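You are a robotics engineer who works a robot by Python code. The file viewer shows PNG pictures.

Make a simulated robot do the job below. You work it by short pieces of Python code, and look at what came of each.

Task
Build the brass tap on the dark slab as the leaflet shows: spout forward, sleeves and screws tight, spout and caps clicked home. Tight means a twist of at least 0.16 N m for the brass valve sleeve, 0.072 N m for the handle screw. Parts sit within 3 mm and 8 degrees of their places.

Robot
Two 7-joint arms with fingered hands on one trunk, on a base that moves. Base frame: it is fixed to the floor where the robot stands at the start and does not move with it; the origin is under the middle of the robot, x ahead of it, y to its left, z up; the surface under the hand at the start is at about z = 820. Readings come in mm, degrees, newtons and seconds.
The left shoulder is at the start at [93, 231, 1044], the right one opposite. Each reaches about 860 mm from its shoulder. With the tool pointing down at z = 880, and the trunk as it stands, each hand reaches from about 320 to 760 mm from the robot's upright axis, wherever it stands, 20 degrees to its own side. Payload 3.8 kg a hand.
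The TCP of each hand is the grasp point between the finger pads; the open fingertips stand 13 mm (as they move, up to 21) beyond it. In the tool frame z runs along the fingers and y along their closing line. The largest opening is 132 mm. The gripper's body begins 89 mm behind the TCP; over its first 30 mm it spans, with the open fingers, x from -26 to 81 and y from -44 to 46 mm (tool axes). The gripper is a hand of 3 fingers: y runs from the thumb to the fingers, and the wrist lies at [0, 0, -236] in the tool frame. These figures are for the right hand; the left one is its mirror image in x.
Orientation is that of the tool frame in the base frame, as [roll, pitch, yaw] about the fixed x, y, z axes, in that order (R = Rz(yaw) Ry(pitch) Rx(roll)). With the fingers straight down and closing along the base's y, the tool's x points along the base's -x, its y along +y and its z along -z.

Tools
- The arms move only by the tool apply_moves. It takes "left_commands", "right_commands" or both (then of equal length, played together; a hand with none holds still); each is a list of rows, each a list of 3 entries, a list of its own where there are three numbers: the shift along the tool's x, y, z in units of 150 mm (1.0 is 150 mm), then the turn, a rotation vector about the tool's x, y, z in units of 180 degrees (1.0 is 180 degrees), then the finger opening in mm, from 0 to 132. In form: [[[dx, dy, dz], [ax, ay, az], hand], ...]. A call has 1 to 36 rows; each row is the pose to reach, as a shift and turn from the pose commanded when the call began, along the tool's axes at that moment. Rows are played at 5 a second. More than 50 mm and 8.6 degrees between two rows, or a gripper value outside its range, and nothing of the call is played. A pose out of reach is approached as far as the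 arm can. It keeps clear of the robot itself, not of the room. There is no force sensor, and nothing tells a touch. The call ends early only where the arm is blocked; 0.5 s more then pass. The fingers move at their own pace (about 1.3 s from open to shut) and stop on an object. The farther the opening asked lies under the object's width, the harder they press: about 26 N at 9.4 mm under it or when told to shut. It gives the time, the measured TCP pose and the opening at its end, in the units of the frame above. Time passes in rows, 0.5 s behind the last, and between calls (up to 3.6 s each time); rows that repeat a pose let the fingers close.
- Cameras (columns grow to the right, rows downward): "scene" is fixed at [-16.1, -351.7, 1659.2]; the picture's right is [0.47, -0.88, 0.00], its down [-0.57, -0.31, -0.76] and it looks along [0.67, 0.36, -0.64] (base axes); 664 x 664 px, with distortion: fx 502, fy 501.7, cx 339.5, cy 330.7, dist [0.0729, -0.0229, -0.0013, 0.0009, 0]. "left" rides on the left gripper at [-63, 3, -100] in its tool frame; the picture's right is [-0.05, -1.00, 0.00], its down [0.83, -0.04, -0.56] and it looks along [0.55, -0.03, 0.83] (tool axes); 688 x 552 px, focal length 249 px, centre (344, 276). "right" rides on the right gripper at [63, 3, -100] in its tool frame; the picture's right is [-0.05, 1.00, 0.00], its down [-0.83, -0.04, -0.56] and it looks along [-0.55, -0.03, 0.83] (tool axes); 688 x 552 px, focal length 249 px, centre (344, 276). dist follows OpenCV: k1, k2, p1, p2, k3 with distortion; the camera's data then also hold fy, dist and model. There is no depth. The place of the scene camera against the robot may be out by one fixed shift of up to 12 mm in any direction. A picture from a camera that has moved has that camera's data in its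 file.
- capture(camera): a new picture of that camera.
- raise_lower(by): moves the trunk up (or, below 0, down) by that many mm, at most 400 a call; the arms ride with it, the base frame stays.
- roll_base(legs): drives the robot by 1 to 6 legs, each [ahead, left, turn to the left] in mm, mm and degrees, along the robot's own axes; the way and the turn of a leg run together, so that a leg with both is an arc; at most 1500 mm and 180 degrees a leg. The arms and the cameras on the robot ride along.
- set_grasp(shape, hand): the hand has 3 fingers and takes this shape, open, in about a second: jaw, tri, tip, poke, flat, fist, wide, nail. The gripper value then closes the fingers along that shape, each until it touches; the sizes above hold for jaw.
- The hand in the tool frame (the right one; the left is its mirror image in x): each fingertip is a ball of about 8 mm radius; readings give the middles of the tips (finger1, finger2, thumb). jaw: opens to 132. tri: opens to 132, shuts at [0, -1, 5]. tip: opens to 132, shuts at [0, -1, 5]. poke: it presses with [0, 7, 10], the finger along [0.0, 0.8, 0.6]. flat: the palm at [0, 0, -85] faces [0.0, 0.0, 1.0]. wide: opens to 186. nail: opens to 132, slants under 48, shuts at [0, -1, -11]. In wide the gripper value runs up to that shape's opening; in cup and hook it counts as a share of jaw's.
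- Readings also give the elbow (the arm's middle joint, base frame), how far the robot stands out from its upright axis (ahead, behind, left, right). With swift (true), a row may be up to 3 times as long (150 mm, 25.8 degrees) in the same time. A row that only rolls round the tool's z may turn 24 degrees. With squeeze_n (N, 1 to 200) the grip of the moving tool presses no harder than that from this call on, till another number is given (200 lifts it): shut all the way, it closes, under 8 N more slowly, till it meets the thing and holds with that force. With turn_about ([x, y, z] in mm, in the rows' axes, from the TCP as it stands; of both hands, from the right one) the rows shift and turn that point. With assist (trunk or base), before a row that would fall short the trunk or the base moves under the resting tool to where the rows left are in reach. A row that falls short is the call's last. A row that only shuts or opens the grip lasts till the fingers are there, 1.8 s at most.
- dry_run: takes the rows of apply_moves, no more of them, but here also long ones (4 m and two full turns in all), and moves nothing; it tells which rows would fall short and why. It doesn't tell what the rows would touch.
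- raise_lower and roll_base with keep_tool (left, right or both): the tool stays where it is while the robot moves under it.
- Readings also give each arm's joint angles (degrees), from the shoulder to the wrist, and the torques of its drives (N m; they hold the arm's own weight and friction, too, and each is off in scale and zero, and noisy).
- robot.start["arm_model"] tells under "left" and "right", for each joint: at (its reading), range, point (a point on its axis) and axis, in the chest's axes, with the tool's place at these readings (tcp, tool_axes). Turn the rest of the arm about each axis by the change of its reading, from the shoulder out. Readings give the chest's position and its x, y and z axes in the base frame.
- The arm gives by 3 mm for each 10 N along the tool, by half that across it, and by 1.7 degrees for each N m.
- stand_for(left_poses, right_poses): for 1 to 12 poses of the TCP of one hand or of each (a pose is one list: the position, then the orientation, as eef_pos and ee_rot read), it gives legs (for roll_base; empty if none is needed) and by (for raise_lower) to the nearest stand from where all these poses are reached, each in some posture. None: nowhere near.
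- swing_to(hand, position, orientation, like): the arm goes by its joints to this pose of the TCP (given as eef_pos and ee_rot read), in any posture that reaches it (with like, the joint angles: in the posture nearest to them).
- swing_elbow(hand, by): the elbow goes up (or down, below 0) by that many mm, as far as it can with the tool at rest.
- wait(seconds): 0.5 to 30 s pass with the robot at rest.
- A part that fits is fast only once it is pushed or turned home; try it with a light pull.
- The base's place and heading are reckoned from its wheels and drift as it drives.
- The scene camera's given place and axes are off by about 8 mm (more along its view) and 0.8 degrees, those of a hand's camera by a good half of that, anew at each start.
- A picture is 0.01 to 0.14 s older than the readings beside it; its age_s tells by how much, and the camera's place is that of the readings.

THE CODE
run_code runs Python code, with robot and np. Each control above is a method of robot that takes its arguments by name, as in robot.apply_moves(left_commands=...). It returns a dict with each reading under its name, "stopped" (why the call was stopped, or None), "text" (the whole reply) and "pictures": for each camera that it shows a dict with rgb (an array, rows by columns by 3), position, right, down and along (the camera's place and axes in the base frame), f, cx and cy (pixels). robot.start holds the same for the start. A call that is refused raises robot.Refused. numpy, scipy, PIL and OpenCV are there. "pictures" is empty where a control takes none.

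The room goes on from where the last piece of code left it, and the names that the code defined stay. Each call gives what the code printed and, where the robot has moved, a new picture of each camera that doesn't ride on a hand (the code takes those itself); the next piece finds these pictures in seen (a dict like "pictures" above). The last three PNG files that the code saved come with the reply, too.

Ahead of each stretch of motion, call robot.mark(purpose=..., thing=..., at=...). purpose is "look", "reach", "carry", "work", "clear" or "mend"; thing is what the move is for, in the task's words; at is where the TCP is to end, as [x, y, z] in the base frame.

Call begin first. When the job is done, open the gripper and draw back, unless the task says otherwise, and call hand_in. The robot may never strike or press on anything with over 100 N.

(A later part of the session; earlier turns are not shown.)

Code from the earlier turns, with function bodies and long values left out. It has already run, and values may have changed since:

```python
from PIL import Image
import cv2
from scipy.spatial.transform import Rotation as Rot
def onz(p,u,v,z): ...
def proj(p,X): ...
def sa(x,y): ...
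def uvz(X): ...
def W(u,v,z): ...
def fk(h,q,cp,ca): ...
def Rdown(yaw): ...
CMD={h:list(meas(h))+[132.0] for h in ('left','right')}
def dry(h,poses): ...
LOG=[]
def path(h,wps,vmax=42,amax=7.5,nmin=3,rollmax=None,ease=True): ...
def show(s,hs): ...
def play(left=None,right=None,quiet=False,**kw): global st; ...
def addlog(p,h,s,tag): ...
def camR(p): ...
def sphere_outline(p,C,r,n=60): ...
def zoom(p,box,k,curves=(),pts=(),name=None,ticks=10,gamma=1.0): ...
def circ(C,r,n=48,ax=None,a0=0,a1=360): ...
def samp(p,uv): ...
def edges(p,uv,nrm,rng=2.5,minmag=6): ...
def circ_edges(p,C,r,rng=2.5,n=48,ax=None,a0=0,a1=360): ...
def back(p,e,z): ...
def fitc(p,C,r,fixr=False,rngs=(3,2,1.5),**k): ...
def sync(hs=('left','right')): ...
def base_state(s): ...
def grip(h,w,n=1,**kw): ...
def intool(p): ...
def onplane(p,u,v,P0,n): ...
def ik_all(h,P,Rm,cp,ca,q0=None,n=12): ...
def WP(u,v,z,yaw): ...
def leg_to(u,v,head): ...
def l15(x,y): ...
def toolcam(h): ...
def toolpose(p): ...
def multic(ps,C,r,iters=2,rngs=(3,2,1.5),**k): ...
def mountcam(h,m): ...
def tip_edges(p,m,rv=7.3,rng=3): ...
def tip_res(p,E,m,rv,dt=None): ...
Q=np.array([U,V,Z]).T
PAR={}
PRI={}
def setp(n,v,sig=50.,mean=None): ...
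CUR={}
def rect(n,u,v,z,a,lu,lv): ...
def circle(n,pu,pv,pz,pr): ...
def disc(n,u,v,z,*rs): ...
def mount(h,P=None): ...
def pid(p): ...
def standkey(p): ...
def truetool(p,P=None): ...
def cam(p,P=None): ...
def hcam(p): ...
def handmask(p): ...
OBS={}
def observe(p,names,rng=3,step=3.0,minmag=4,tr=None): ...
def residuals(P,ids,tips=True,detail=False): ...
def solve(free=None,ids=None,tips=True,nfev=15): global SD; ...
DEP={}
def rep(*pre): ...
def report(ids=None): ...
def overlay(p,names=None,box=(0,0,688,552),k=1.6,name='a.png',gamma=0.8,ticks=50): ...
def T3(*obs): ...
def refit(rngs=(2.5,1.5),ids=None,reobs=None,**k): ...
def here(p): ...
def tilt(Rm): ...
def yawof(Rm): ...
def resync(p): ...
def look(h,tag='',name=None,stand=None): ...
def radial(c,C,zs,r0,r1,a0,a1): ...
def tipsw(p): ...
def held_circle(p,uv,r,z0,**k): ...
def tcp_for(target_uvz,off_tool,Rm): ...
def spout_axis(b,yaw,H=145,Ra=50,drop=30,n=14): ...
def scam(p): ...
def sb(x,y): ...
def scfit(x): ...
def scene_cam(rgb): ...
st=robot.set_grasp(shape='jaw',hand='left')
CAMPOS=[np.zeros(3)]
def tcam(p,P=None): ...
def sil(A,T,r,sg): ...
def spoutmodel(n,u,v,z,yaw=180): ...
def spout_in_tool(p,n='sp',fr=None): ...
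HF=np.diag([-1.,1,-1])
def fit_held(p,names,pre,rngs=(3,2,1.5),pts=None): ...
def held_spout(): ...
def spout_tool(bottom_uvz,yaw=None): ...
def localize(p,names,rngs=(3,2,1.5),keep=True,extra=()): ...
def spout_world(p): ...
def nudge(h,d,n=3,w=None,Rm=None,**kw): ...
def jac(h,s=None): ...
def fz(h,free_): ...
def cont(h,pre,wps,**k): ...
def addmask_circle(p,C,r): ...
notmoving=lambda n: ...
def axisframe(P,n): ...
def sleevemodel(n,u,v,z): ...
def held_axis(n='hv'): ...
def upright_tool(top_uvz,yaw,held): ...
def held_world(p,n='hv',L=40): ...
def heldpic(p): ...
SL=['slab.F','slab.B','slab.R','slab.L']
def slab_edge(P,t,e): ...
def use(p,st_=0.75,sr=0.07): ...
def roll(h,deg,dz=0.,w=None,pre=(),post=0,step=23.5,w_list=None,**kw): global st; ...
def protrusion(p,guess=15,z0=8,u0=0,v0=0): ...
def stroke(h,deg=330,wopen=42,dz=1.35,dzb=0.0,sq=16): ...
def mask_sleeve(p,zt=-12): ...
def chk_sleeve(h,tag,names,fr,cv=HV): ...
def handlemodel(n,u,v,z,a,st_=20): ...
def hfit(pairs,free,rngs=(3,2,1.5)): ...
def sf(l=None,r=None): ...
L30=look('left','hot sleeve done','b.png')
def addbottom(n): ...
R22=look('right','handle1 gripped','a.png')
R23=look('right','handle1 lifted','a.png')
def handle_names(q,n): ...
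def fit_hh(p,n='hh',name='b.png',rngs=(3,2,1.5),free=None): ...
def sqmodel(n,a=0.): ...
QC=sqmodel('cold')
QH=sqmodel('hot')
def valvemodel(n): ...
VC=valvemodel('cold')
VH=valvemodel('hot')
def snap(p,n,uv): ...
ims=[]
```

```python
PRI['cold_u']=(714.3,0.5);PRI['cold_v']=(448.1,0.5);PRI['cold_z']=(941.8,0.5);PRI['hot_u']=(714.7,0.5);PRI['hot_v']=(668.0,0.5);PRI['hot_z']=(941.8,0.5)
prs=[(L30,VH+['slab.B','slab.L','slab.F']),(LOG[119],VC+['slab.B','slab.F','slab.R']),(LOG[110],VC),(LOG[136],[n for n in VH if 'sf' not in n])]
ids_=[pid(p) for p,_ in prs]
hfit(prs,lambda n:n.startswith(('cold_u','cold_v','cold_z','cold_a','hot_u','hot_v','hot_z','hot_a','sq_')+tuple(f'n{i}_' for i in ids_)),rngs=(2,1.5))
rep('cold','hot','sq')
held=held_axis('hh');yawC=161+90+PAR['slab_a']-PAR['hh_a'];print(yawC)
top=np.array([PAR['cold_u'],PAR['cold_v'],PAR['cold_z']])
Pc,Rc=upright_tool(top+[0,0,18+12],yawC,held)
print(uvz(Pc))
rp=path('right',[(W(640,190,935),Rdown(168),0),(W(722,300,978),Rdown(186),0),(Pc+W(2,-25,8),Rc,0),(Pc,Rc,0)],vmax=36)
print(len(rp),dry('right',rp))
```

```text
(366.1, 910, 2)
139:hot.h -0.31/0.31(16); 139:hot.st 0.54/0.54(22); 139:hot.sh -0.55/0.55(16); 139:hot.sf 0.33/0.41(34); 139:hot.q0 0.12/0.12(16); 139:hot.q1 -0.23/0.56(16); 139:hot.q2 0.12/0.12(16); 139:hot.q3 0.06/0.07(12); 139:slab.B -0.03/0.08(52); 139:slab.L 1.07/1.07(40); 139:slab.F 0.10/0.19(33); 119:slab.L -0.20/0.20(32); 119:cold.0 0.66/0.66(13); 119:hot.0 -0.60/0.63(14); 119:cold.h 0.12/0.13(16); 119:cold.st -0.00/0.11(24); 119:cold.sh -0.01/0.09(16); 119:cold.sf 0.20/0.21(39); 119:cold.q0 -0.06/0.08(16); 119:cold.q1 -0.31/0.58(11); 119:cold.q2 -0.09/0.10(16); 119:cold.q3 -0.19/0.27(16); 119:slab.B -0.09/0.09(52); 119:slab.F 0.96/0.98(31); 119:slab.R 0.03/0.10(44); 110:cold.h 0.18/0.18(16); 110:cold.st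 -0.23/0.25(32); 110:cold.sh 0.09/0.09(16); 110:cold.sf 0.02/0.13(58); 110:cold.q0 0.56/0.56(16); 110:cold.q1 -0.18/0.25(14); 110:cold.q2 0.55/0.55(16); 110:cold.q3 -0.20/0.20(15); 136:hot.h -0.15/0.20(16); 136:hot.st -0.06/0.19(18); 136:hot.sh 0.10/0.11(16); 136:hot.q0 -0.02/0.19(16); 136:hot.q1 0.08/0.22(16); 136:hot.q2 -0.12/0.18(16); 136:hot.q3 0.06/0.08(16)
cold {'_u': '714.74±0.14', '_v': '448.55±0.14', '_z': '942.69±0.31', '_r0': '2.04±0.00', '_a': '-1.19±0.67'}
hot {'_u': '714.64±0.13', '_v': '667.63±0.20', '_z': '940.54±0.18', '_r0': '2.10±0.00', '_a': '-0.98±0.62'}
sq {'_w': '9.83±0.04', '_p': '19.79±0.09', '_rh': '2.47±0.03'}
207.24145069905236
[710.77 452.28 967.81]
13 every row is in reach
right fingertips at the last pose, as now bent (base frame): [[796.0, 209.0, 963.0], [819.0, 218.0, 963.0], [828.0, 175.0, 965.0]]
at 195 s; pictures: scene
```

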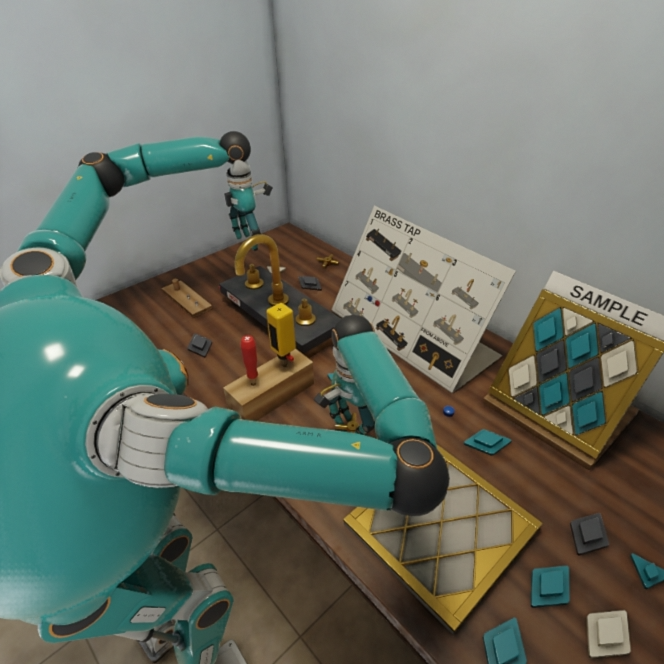

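```python
play(right=rp)
R24=look('right','handle1 over cold','a.png')
q=fit_hh(R24,name=None)
overlay(R24,VC+SL,(255,165,415,335),6,'b.png',ticks=10)
```

```text
right t 197.6 pos [818.4 196.5 968.1] rot [179.2, -1.5, -152.3] w 29.3 err [-0.9   0.26  0.29] rerr [0.09, 0.47, 0.45] q [115.9, 13.1, -63.2, 47.8, 86.1, -100.9, -78.5] elbow [579.8, 35.5, 1160.5]
handle1 over cold # 146 tool uvz [710.75 451.79 967.77] err uvz [-0.02 -0.5  -0.04] tilt [1.5  0.65] yaw 207.76 w 29.3
(34.4, 174, 0) h:-0.08(16) t:-0.03(49) b:-0.06(13) s0b:0.01(16) s1a:-0.01(16) s1b:-0.12(16) s2a:-0.11(16) s2b:0.15(16) s3a:0.03(16)
hh_ {'u': '0.30±0.15', 'v': '-5.56±0.06', 'z': '4.82±0.24', 'a': '44.13±0.19', 'tu': '-1.15±0.17', 'tv': '-0.27±0.53'}
at 198 s; pictures: scene, a.png, b.png
```

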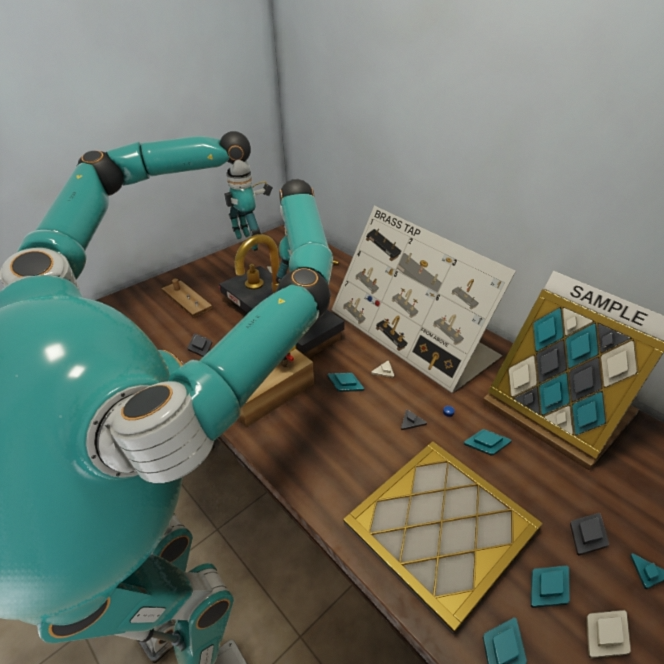

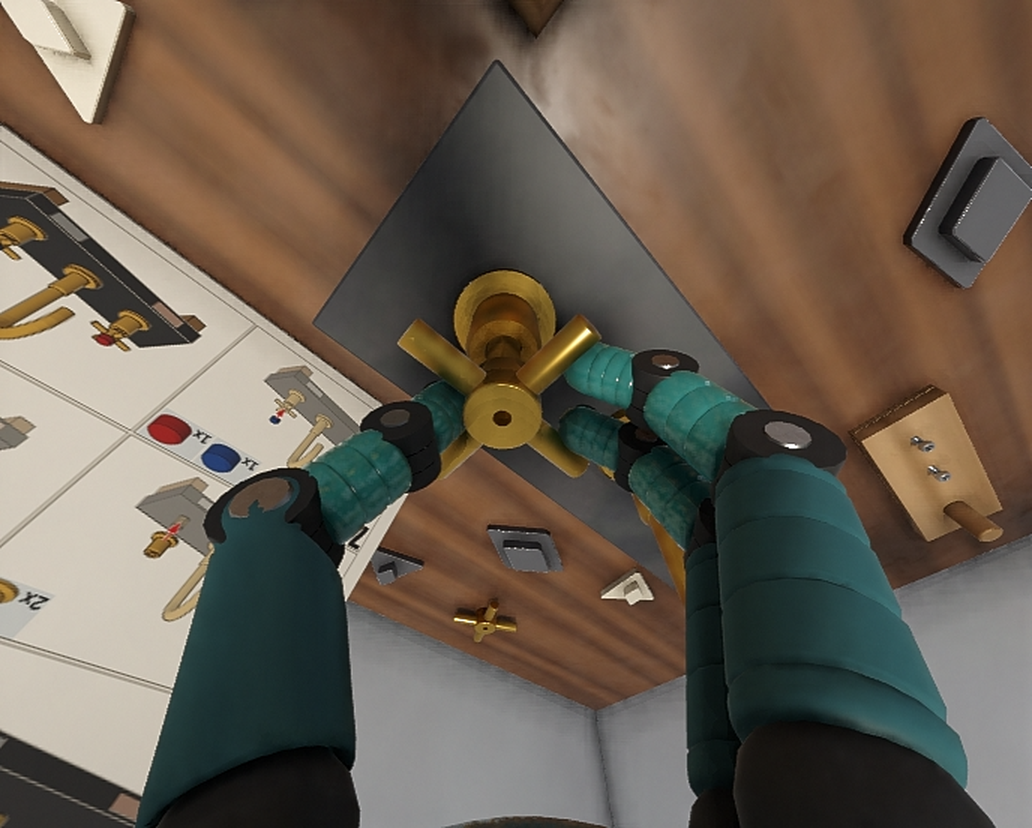

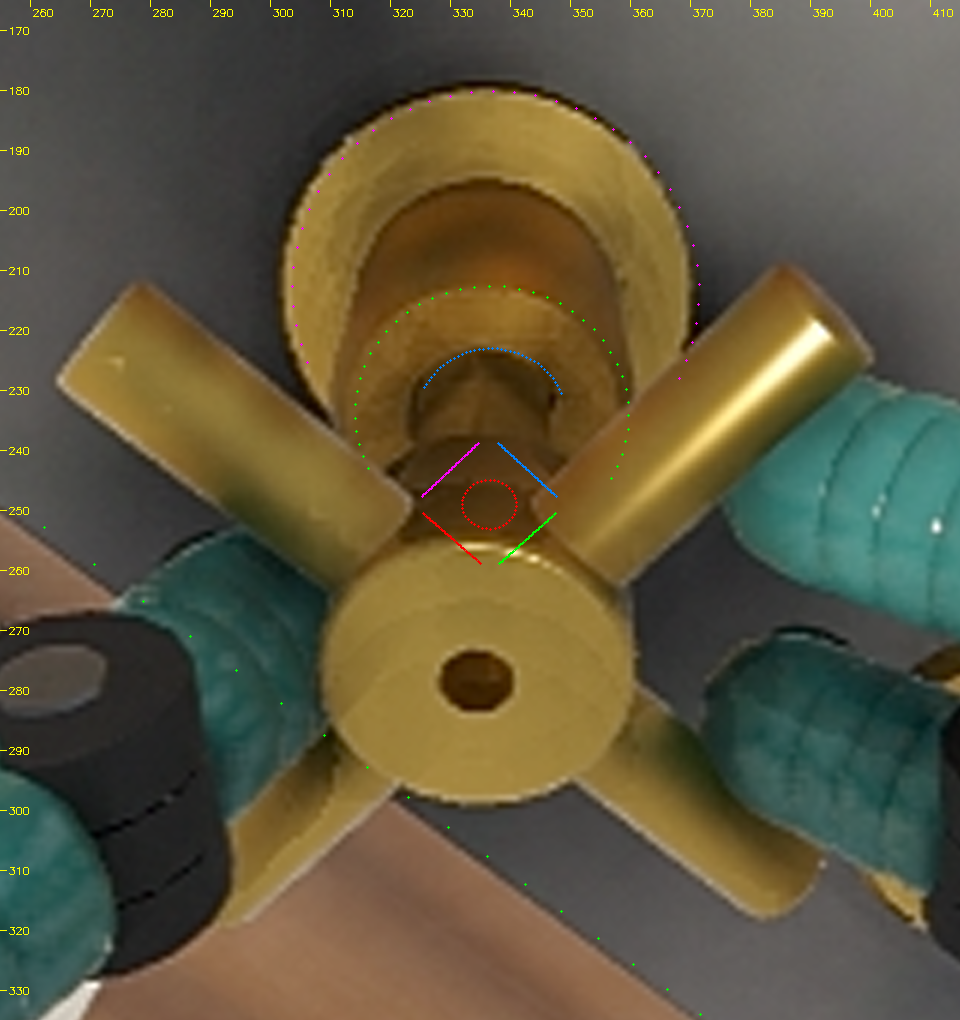

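```python
def mask_handle(p,n='hh'):
    m=handmask(p);c=hcam(p);b,Rm=axisframe(PAR,n);b=HF@b;Rm=HF@Rm
    def hull(pts): cv2.fillConvexPoly(m,cv2.convexHull(np.round(pts).astype(np.int32)),1)
    hull(np.vstack([proj(c,circ(b-Rm[:,2]*d,13,24,Rm[:,2])) for d in (0,18)]))
    for k in range(4):
        d=Rm@np.array([np.cos(k*np.pi/2),np.sin(k*np.pi/2),0]);a=b-Rm[:,2]*7
        hull(np.vstack([sphere_outline(c,a+d*s,6,16) for s in (0,33)]))
def handle_world(p,n='hh'):
    T,Rm=truetool(p);b,Rh_=axisframe(PAR,n);Rw=Q.T@Rm@HF@Rh_;t=Q.T@(T+Rm@HF@b)
    ang=(np.degrees(np.arctan2(Rw[1,0],Rw[0,0]))+45)%90-45
    return t,t-Rw[:,2]*18,np.degrees(Rw[:2,2]),ang
def chk_handle(p,v,extra,name='b.png'):
    fit_hh(p,name=None);mask_handle(p)
    localize(p,[v+'.st',v+'.sh',v+'.sf']+extra,keep=False)
    t,b,tl,ang=handle_world(p);top=np.array([PAR[v+'_u'],PAR[v+'_v'],PAR[v+'_z']])
    print('top-stem',t-top,'bottom-stem',b-top,'tilt',tl,'angle',round(ang,2),'tool',here(p)[0],'cmd',uvz(CMD[p['hand']][0]))
    x0=255 if p['hand']=='right' else 270
    overlay(p,[v+'.st',v+'.sh',v+'.sf'],(x0,165,x0+165,335),6,name,ticks=10)
    return b-top
chk_handle(R24,'cold',[])
chk_handle(R24,'cold',['slab.F','slab.R','slab.B'])
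```

```text
(34.4, 174, 0) h:-0.08(16) t:-0.03(49) b:-0.06(13) s0b:0.01(16) s1a:-0.01(16) s1b:-0.12(16) s2a:-0.11(16) s2b:0.15(16) s3a:0.03(16)
hh_ {'u': '0.30±0.15', 'v': '-5.56±0.06', 'z': '4.82±0.24', 'a': '44.13±0.19', 'tu': '-1.15±0.17', 'tv': '-0.27±0.53'}
loc (15.4, 76, 0) [-0.3   0.92 -0.35  0.04 -0.01  0.  ] cold.st:-0.10/0.10(21) cold.sh:0.04/0.09(15) cold.sf:0.08/0.16(40)
top-stem [-0.19  0.47 29.48] bottom-stem [-0.47  0.6  11.48] tilt [ 0.91 -0.41] angle 0.86 tool [710.17 452.56 967.42] cmd [710.77 452.28 967.81]
(34.4, 174, 0) h:-0.08(16) t:-0.03(49) b:-0.06(13) s0b:0.01(16) s1a:-0.01(16) s1b:-0.12(16) s2a:-0.11(16) s2b:0.15(16) s3a:0.03(16)
hh_ {'u': '0.30±0.15', 'v': '-5.56±0.06', 'z': '4.82±0.24', 'a': '44.13±0.19', 'tu': '-1.15±0.17', 'tv': '-0.27±0.53'}
loc (44.3, 198, 1) [-0.33  1.02 -0.19 -0.03  0.14  0.02] cold.st:-0.05/0.13(21) cold.sh:0.10/0.10(14) cold.sf:0.28/0.28(40) slab.F:0.09/0.21(26) slab.R:-0.10/0.15(60) slab.B:0.48/0.48(37)
top-stem [-0.24  0.57 29.63] bottom-stem [-0.56  0.66 11.64] tilt [ 1.03 -0.3 ] angle 0.88 tool [710.11 452.64 967.58] cmd [710.77 452.28 967.81]
at 198 s; pictures: b.png
```

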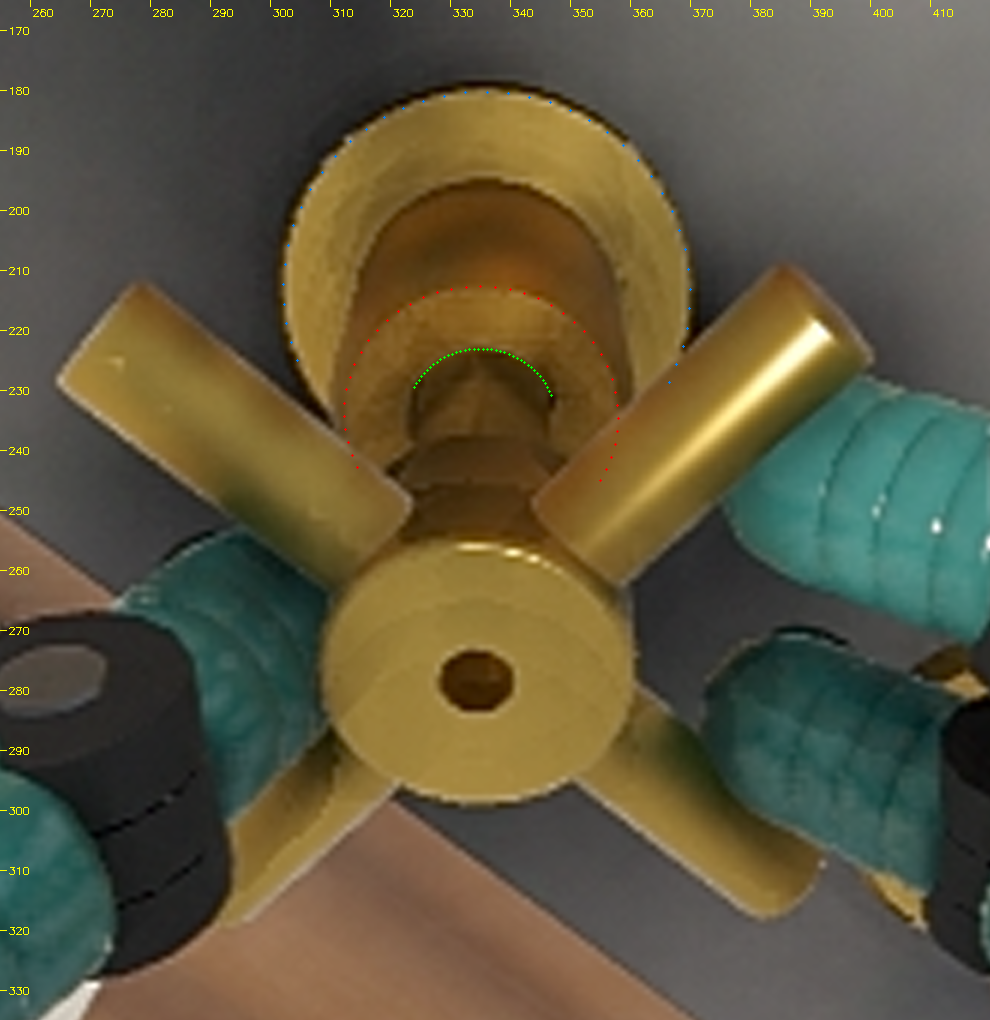

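```python
def rz(deg): return Rot.from_euler('z',deg,degrees=True).as_matrix()
def rtilt(du,dv):  # lean the up axis toward +u,+v by these degrees
    return Rot.from_rotvec(np.radians(Q@np.array([-dv,du,0.]))).as_matrix()
Rn=rtilt(-0.5,0.2)@rz(-1.2)@CMD['right'][1]
nudge('right',(0.45,-0.6,-9.5),n=4,Rm=Rn)
free_r=np.array(st['right_joint torques'])
R25=look('right','handle1 at stem')
chk_handle(R25,'cold',['slab.F','slab.R'])
```

```text
right t 198.9 pos [819.3 194.8 957.6] rot [179.8, -1.0, -153.6] w 29.3 err [-0.23 -0.72 -0.71] rerr [0.14, 0.17, 0.36] q [115.5, 14.2, -65.5, 50.0, 87.1, -99.0, -76.2] elbow [576.9, 26.0, 1155.1]
handle1 at stem # 150 tool uvz [711.29 450.07 958.7 ] err uvz [ 0.07 -1.61  0.38] tilt [0.72 0.72] yaw 206.42 w 29.3
(38.4, 169, 1) h:-0.05(16) t:-0.05(49) b:0.07(9) s0b:0.04(16) s1a:-0.02(15) s1b:-0.16(16) s2a:-0.10(16) s2b:0.07(16) s3a:-0.01(16)
hh_ {'u': '0.21±0.15', 'v': '-5.55±0.06', 'z': '4.98±0.24', 'a': '44.18±0.19', 'tu': '-1.08±0.17', 'tv': '-0.40±0.53'}
loc (32.5, 156, 0) [-0.49  0.75  0.1   0.09  0.02 -0.03] cold.st:-0.10/0.17(15) cold.sh:0.01/0.22(16) cold.sf:0.30/0.30(38) slab.F:0.10/0.10(27) slab.R:0.07/0.10(60)
top-stem [ 0.01 -1.61 21.08] bottom-stem [-0.08 -1.48  3.08] tilt [ 0.3 -0.4] angle -0.43 tool [710.58 450.63 958.8 ] cmd [711.22 451.68 958.31]
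at 199 s; pictures: scene, b.png
```

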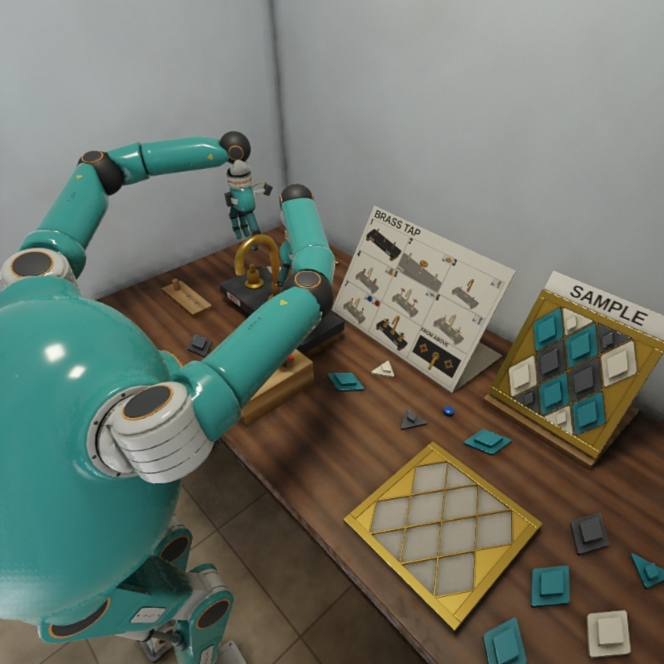

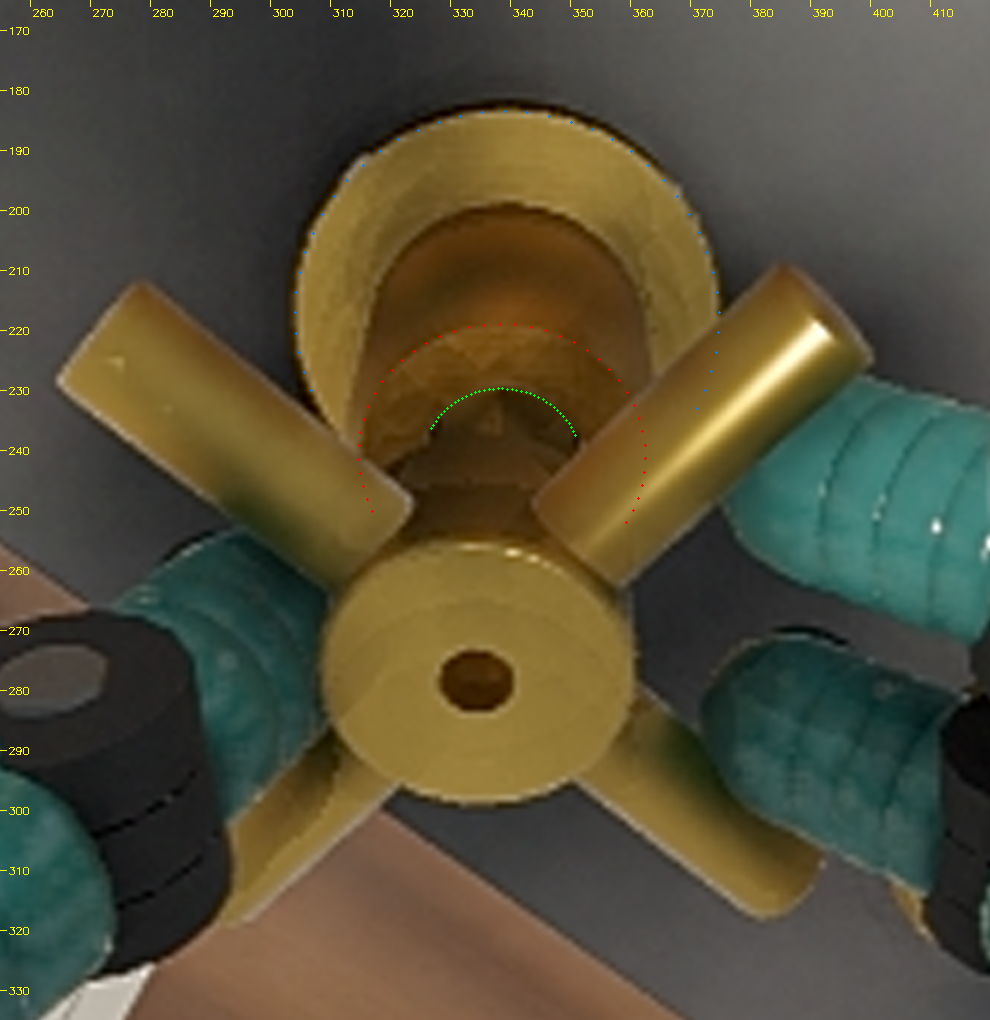

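```python
nudge('right',(0.1,1.4,-2.0),n=3)
R26=look('right','handle1 at stem 2')
chk_handle(R26,'cold',['slab.F','slab.R']);print('fz',fz('right',free_r))
```

```text
right t 199.8 pos [818.  195.2 956.3] rot [179.8, -1.0, -153.5] w 29.0 err [-2.08 -1.61 -0.01] rerr [0.13, 0.17, 0.46] q [115.4, 13.9, -65.5, 49.9, 87.0, -98.9, -76.1] elbow [577.0, 31.2, 1153.3]
handle1 at stem 2 # 152 tool uvz [711.07 451.09 957.62] err uvz [-0.25 -1.99  1.31] tilt [0.75 0.67] yaw 206.36 w 29.0
(38.9, 173, 0) h:-0.06(16) t:-0.11(50) b:-0.01(13) s0b:0.03(16) s1a:0.06(15) s1b:-0.07(16) s2a:-0.11(16) s2b:0.10(15) s3a:-0.02(16)
hh_ {'u': '0.34±0.15', 'v': '-5.41±0.06', 'z': '4.88±0.24', 'a': '44.36±0.19', 'tu': '-0.54±0.17', 'tv': '-0.09±0.53'}
loc (40.0, 154, 0) [-0.8   1.56 -0.62  0.09  0.01  0.01] cold.st:-0.10/0.14(15) cold.sh:0.05/0.18(15) cold.sf:0.31/0.31(39) slab.F:0.08/0.08(25) slab.R:0.09/0.12(60)
top-stem [-0.78  0.25 19.16] bottom-stem [-0.93  0.2   1.16] tilt [0.47 0.15] angle -0.27 tool [709.8  452.31 956.99] cmd [711.32 453.08 956.31]
fz -0.3254961998844009
at 200 s; pictures: scene, b.png
```

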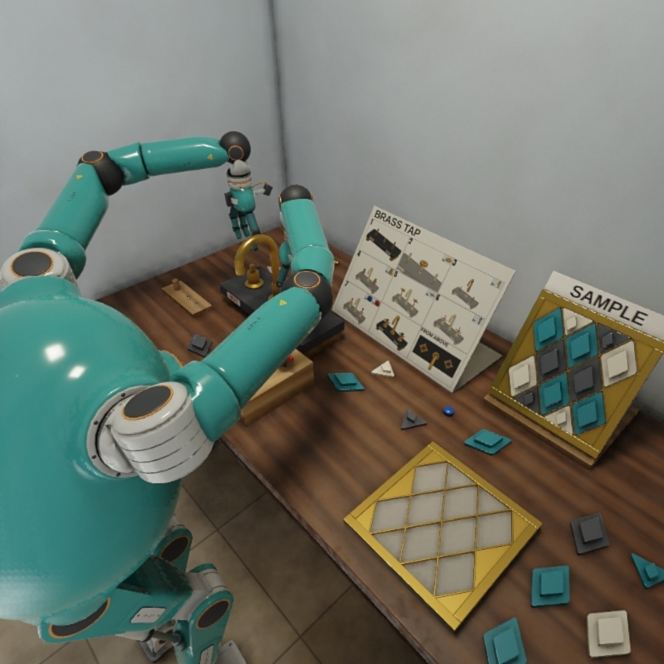

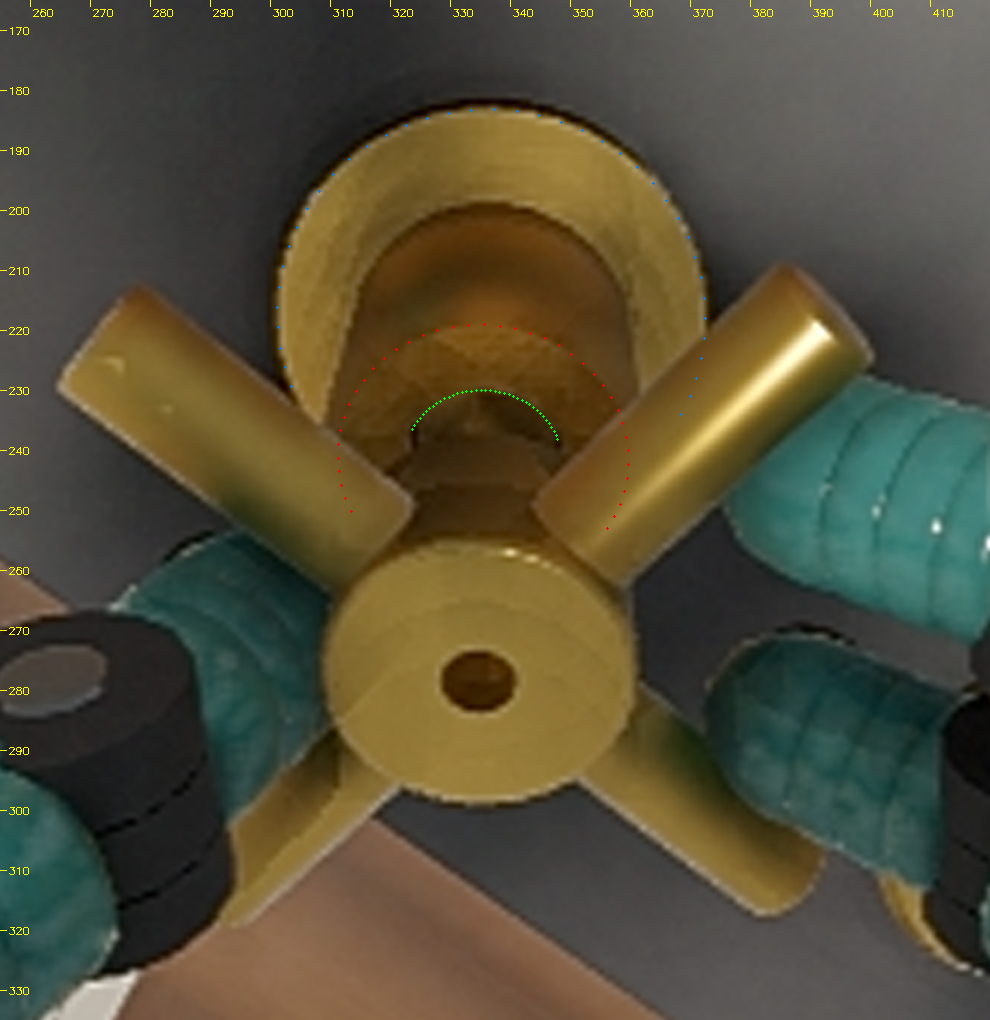

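```python
nudge('right',(0.9,-0.1,-0.5),n=2,quiet=True)
nudge('right',(0,0,-4.0),n=3)
R27=look('right','handle1 entering')
chk_handle(R27,'cold',['slab.F','slab.R']);print('fz',fz('right',free_r),st['right_fingertips'])
```

```text
right t 201.5 pos [820.8 196.5 952.1] rot [179.8, -1.0, -153.5] w 28.9 err [-0.1   0.07  0.29] rerr [0.13, 0.17, 0.46] q [115.0, 13.6, -65.6, 49.4, 86.7, -98.5, -76.4] elbow [577.9, 27.4, 1150.6]
handle1 entering # 154 tool uvz [711.77 451.18 951.86] err uvz [-0.45 -1.8   0.05] tilt [0.89 0.59] yaw 206.41 w 28.9
(39.2, 174, 0) h:-0.02(16) t:-0.12(50) b:0.06(12) s0b:0.02(16) s1a:0.08(16) s1b:-0.13(16) s2a:-0.07(16) s2b:0.10(16) s3a:-0.04(16)
hh_ {'u': '0.32±0.16', 'v': '-5.31±0.06', 'z': '4.91±0.25', 'a': '44.27±0.20', 'tu': '-0.35±0.16', 'tv': '0.07±0.55'}
loc (33.6, 149, 1) [-0.14  1.26  0.27  0.05 -0.   -0.03] cold.st:-0.07/0.07(15) cold.sh:-0.06/0.14(10) cold.sf:0.33/0.33(38) slab.F:0.05/0.06(26) slab.R:0.04/0.10(60)
top-stem [ 0.56  0.32 14.33] bottom-stem [ 0.37  0.22 -3.67] tilt [0.6  0.34] angle -0.35 tool [711.22 452.33 952.13] cmd [712.22 452.98 951.81]
fz -0.23138192842733565 [[11.8, 21.9, 5.2], [-11.9, 20.0, 5.4], [0.5, -22.6, 2.8]]
at 201 s; pictures: scene, b.png
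```

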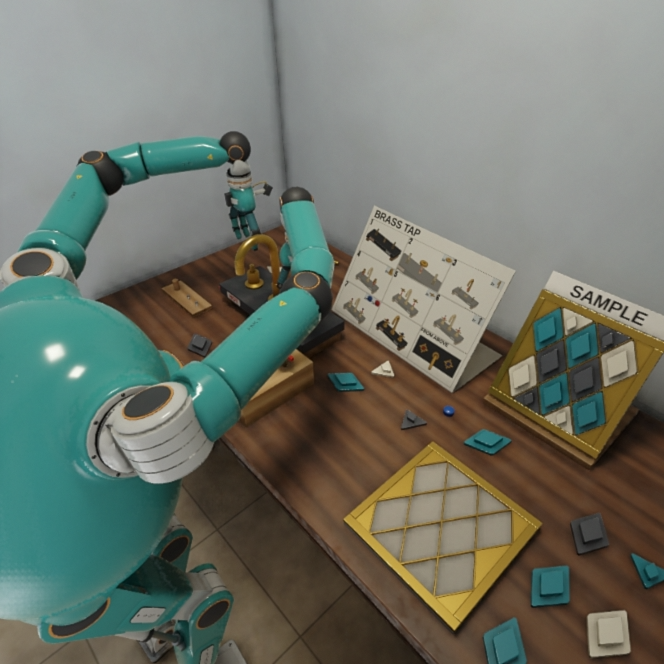

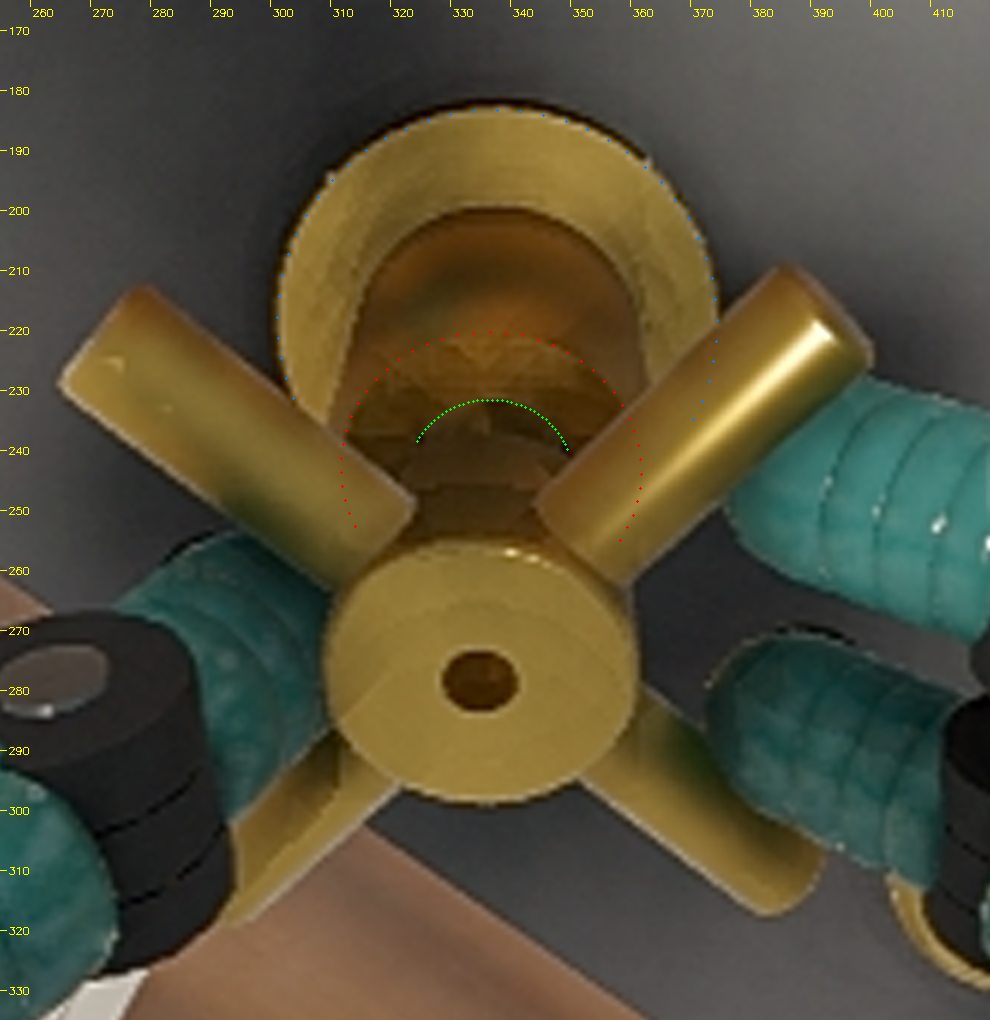

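```python
robot.mark(purpose='work',thing='push the cross handle home on the cold stem',at=[float(x) for x in CMD['right'][0]+[0,0,-11]])
nudge('right',(-0.2,-0.1,-10.0),n=4)
R28=look('right','handle1 down')
chk_handle(R28,'cold',['slab.F','slab.R']);print('fz',fz('right',free_r),st['right_fingertips'])
```

```text
right t 202.5 pos [818.6 195.5 942.9] rot [179.9, -1.0, -153.6] w 28.9 err [-2.08 -0.9   1.09] rerr [0.05, 0.12, 0.36] q [114.0, 13.8, -65.9, 50.3, 86.2, -97.9, -76.0] elbow [578.2, 27.5, 1145.0]
handle1 down # 156 tool uvz [711.78 449.87 942.8 ] err uvz [-0.24 -3.01  0.99] tilt [0.79 0.65] yaw 206.52 w 28.9
(34.9, 167, 2) h:-0.05(16) t:-0.07(50) b:0.10(6) s0b:0.07(16) s1a:0.03(15) s1b:-0.14(16) s2a:-0.05(16) s2b:0.06(16) s3a:0.02(16)
hh_ {'u': '0.39±0.17', 'v': '-5.34±0.06', 'z': '4.88±0.26', 'a': '44.47±0.19', 'tu': '-0.48±0.17', 'tv': '-0.23±0.52'}
loc (32.7, 129, 2) [-0.58  2.09  0.07  0.05 -0.01 -0.09] cold.st:-0.13/0.14(11) cold.sf:0.37/0.37(34) slab.F:0.04/0.12(24) slab.R:-0.01/0.07(60)
top-stem [-0.04 -0.3   5.05] bottom-stem [ -0.23  -0.33 -12.95] tilt [0.61 0.1 ] angle -0.1 tool [710.55 451.66 942.87] cmd [712.02 452.88 941.81]
fz -0.17152831589002007 [[12.9, 20.7, 5.2], [-11.9, 20.0, 5.4], [0.5, -22.6, 2.8]]
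at 203 s; pictures: scene, b.png
```

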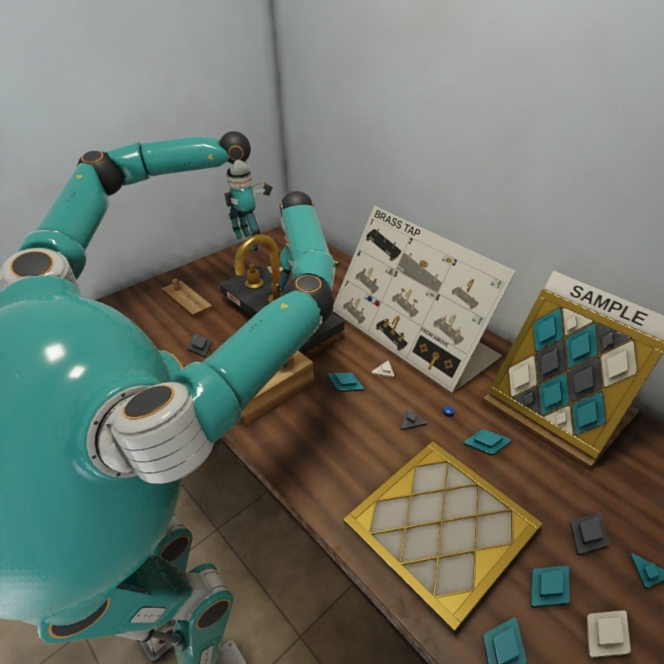

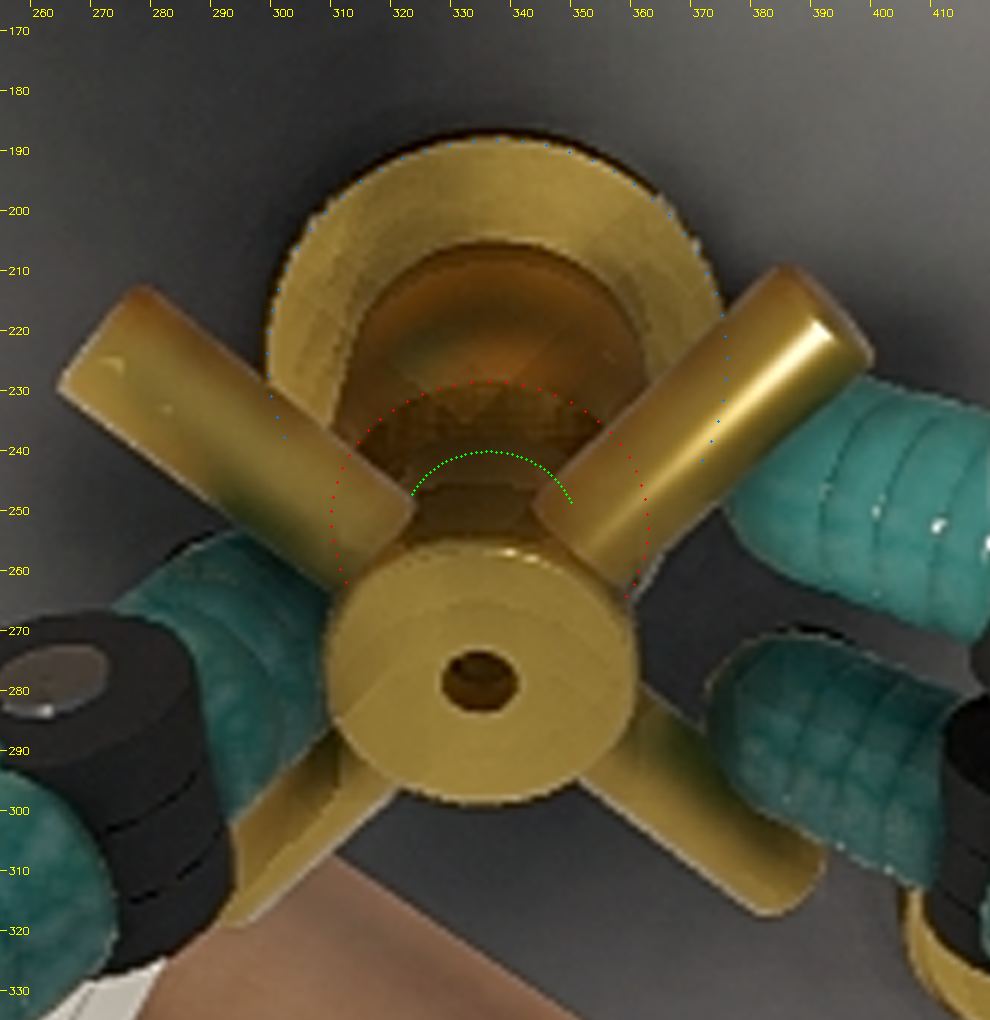

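```python
nudge('right',(0,0,-5.5),n=3)
R29=look('right','handle1 seated')
chk_handle(R29,'cold',['slab.F','slab.R']);print('fz',fz('right',free_r),st['right_fingertips'])
```

```text
right t 203.2 pos [819.  195.8 941.7] rot [180.0, -0.9, -153.6] w 29.3 err [-1.68 -0.6   5.39] rerr [-0.0, -0.01, 0.36] q [113.8, 13.7, -65.9, 50.5, 86.0, -97.6, -75.9] elbow [579.5, 28.1, 1145.1]
handle1 seated # 158 tool uvz [710.51 451.08 941.69] err uvz [-1.52 -1.81  5.38] tilt [0.71 0.47] yaw 206.42 w 29.3
(45.3, 172, 1) h:-0.05(16) t:-0.07(50) b:0.17(13) s0b:0.04(16) s1a:0.10(15) s1b:-0.19(16) s2a:-0.05(16) s2b:0.07(14) s3a:-0.04(16)
hh_ {'u': '0.04±0.16', 'v': '-5.21±0.06', 'z': '6.14±0.25', 'a': '44.30±0.19', 'tu': '-0.93±0.17', 'tv': '0.64±0.53'}
loc (24.2, 131, 0) [ 0.09  0.97 -0.21  0.02 -0.03 -0.05] cold.st:-0.07/0.07(12) cold.sf:0.41/0.41(34) slab.F:0.04/0.08(25) slab.R:-0.01/0.08(60)
top-stem [-0.65 -0.11  4.92] bottom-stem [ -0.52  -0.19 -13.08] tilt [-0.42  0.23] angle -0.34 tool [710.28 452.02 941.49] cmd [712.02 452.88 936.31]
fz -8.506987267856577 [[12.9, 20.7, 5.2], [-11.9, 20.0, 5.4], [0.5, -22.6, 2.8]]
at 203 s; pictures: scene, b.png
```

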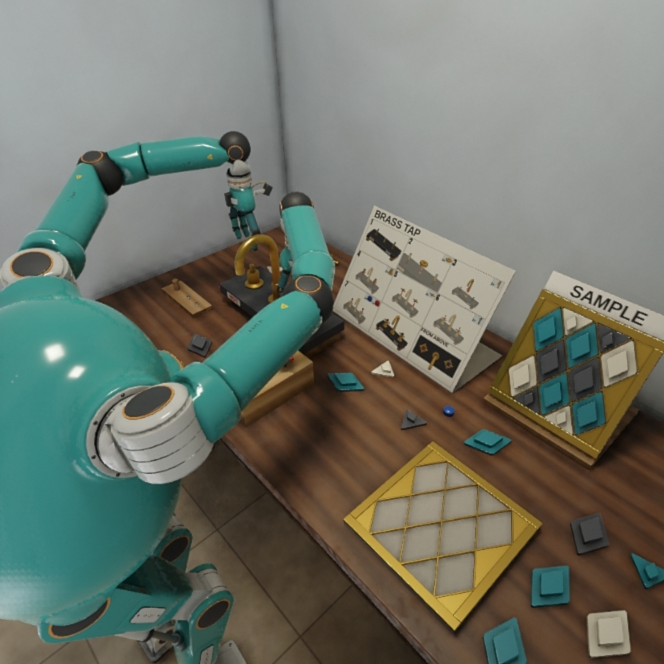

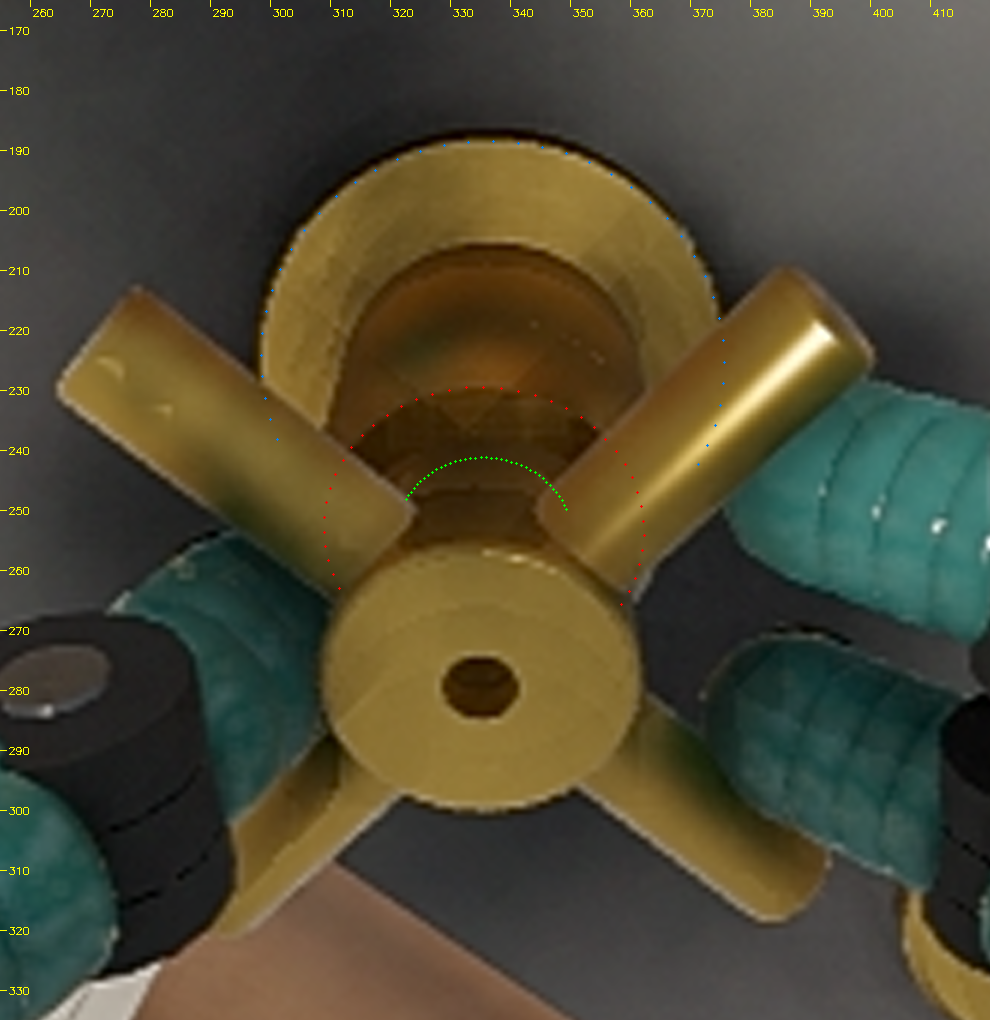

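```python
c=tcam(R24);x=onz(c,*l15(485,627),838);print(x)
c2=tcam(R29)
H2=handlemodel('hb',x[0],x[1],838,0,0.05);addbottom('hb')
ims=[]
cands=[]
for i,p in enumerate(LOG):
    if p.get('stand')!='SA': continue
    c=tcam(p);uv=proj(c,x)[0];d=np.linalg.norm(c['position']-x)
    if 20<uv[0]<668 and 20<uv[1]<520 and not handmask(p)[int(uv[1]),int(uv[0])]: cands.append((round(d),i,p['tag'],p['hand'],uv.round().tolist()))
for o in sorted(cands)[:14]: print(o)
uv=proj(tcam(R24),x)[0]
overlay(R24,H2,(uv[0]-35,uv[1]-30,uv[0]+35,uv[1]+25),14,'a.png',ticks=10)
```

```text
[992.97 678.29 838.  ]
(355, 132, 'after stroke 2', 'left', [71.0, 318.0])
(355, 134, 'after stroke 3', 'left', [71.0, 320.0])
(357, 130, 'after stroke 1', 'left', [75.0, 314.0])
(468, 156, 'handle1 down', 'right', [329.0, 430.0])
(468, 158, 'handle1 seated', 'right', [329.0, 431.0])
(470, 120, 'near hot', 'left', [309.0, 377.0])
(471, 154, 'handle1 entering', 'right', [329.0, 424.0])
(475, 152, 'handle1 at stem 2', 'right', [329.0, 421.0])
(476, 150, 'handle1 at stem', 'right', [330.0, 421.0])
(478, 146, 'handle1 over cold', 'right', [323.0, 418.0])
(600, 80, 'way to cold', 'right', [348.0, 423.0])
at 203 s; pictures: a.png
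```

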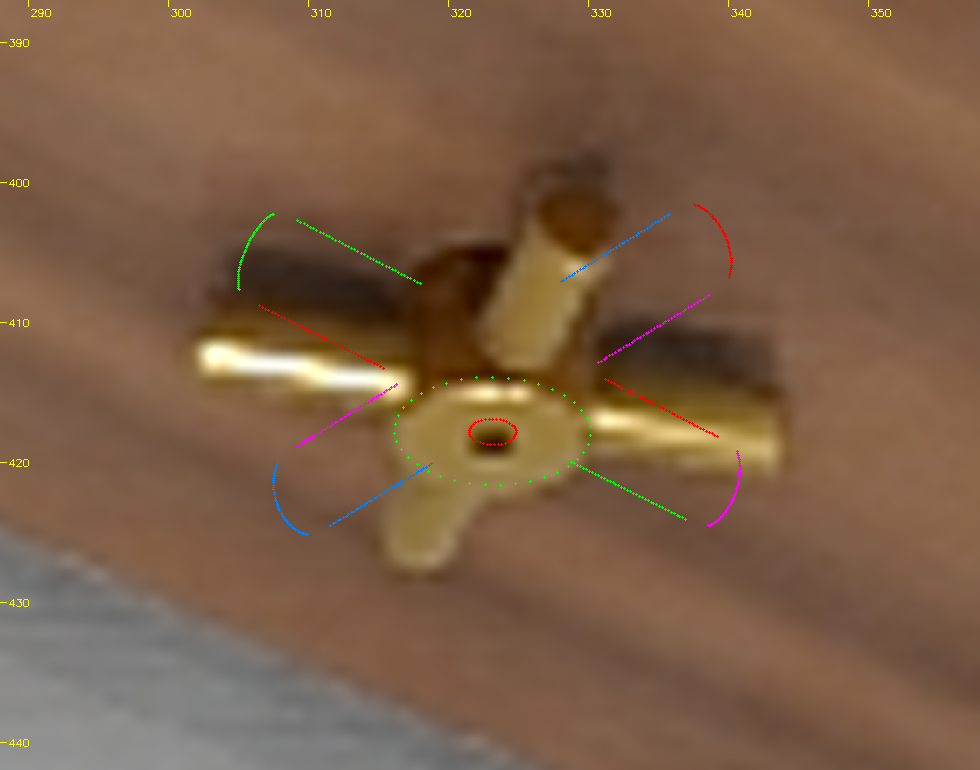

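```python
c=tcam(R24);C=onz(c,323.0,418.4,838);E=[onz(c,*uv,831) for uv in [(302.3,411),(343.8,417.8),(329.2,402.7),(317.8,425.2)]]
print(C,[(np.round(np.degrees(np.arctan2(*(e-C)[1::-1])),1),np.round(np.linalg.norm((e-C)[:2]),1)) for e in E])
a2=np.degrees(np.arctan2(*(E[1]-E[0])[1::-1]))%90;print(a2)
PAR['hb_u'],PAR['hb_v'],PAR['hb_a']=C[0],C[1],a2
p=LOG[132];uv=proj(tcam(p),C)[0]
overlay(p,H2,(max(0,uv[0]-50),uv[1]-45,uv[0]+50,uv[1]+45),10,'a.png',ticks=10)
def chest_at(u,v,head):
    x,y,hd=st['robot x, y, heading'];Rz=rz(head-hd);B=W(u,v,0)
    cp=np.array(st['chest position']);return B+Rz@(cp-[x,y,0]),(np.array(st['chest axes'])@Rz.T)
def ikrep(h,P,Rm,cp,ca,q0=None,n=6):
    o=ik_all(h,P,Rm,cp,ca,q0 if q0 is not None else st[h+'_joint angles'],n)
    return [(np.round(q).astype(int).tolist(),np.round(uvz(e)).astype(int).tolist()) for q,e in o[:2]]
for stand in ((231,428,-50),(225,450,-50)):
    cp,ca=chest_at(*stand);print(stand,uvz(fk('left',st['left_joint angles'],cp,ca)[2][1]))
    for yaw in (a2+45+71,a2+45+161):
        print('  yaw',round(yaw,1),ikrep('left',W(C[0],C[1],834),Rdown(yaw),cp,ca))
    print('  hover',ikrep('left',W(820,690,990),Rdown(150),cp,ca))
```

```text
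[994.45 679.23 838.  ] [(-62.5, 36.0), (115.4, 36.7), (-154.4, 35.0), (26.2, 36.3)]
26.409057736187847
(231, 428, -50) [ 412.58  593.98 1135.6 ]
  yaw 142.4 [([87, 81, -85, 48, -71, 75, -93], [707, 731, 1137]), ([94, 81, -100, 48, -62, 71, -95], [710, 723, 1152])]
  yaw 232.4 [([89, 81, -89, 48, -68, 74, -3], [708, 729, 1141]), ([81, 80, -72, 48, -78, 78, -2], [705, 735, 1124])]
  hover [([109, 118, -88, 104, -74, 88, -61], [574, 860, 1226]), ([114, 118, -92, 104, -74, 89, -61], [574, 861, 1223])]
(225, 450, -50) [ 406.58  615.98 1135.6 ]
  yaw 142.4 [([88, 78, -84, 46, -72, 76, -92], [708, 738, 1133]), ([95, 78, -100, 46, -62, 72, -93], [710, 730, 1148])]
  yaw 232.4 [([90, 78, -89, 46, -69, 75, -2], [709, 736, 1138]), ([77, 76, -59, 46, -87, 83, 0], [704, 744, 1104])]
  hover [([109, 115, -87, 104, -74, 89, -58], [583, 872, 1226]), ([114, 115, -91, 104, -74, 89, -58], [583, 873, 1224])]
at 203 s; pictures: a.png
```

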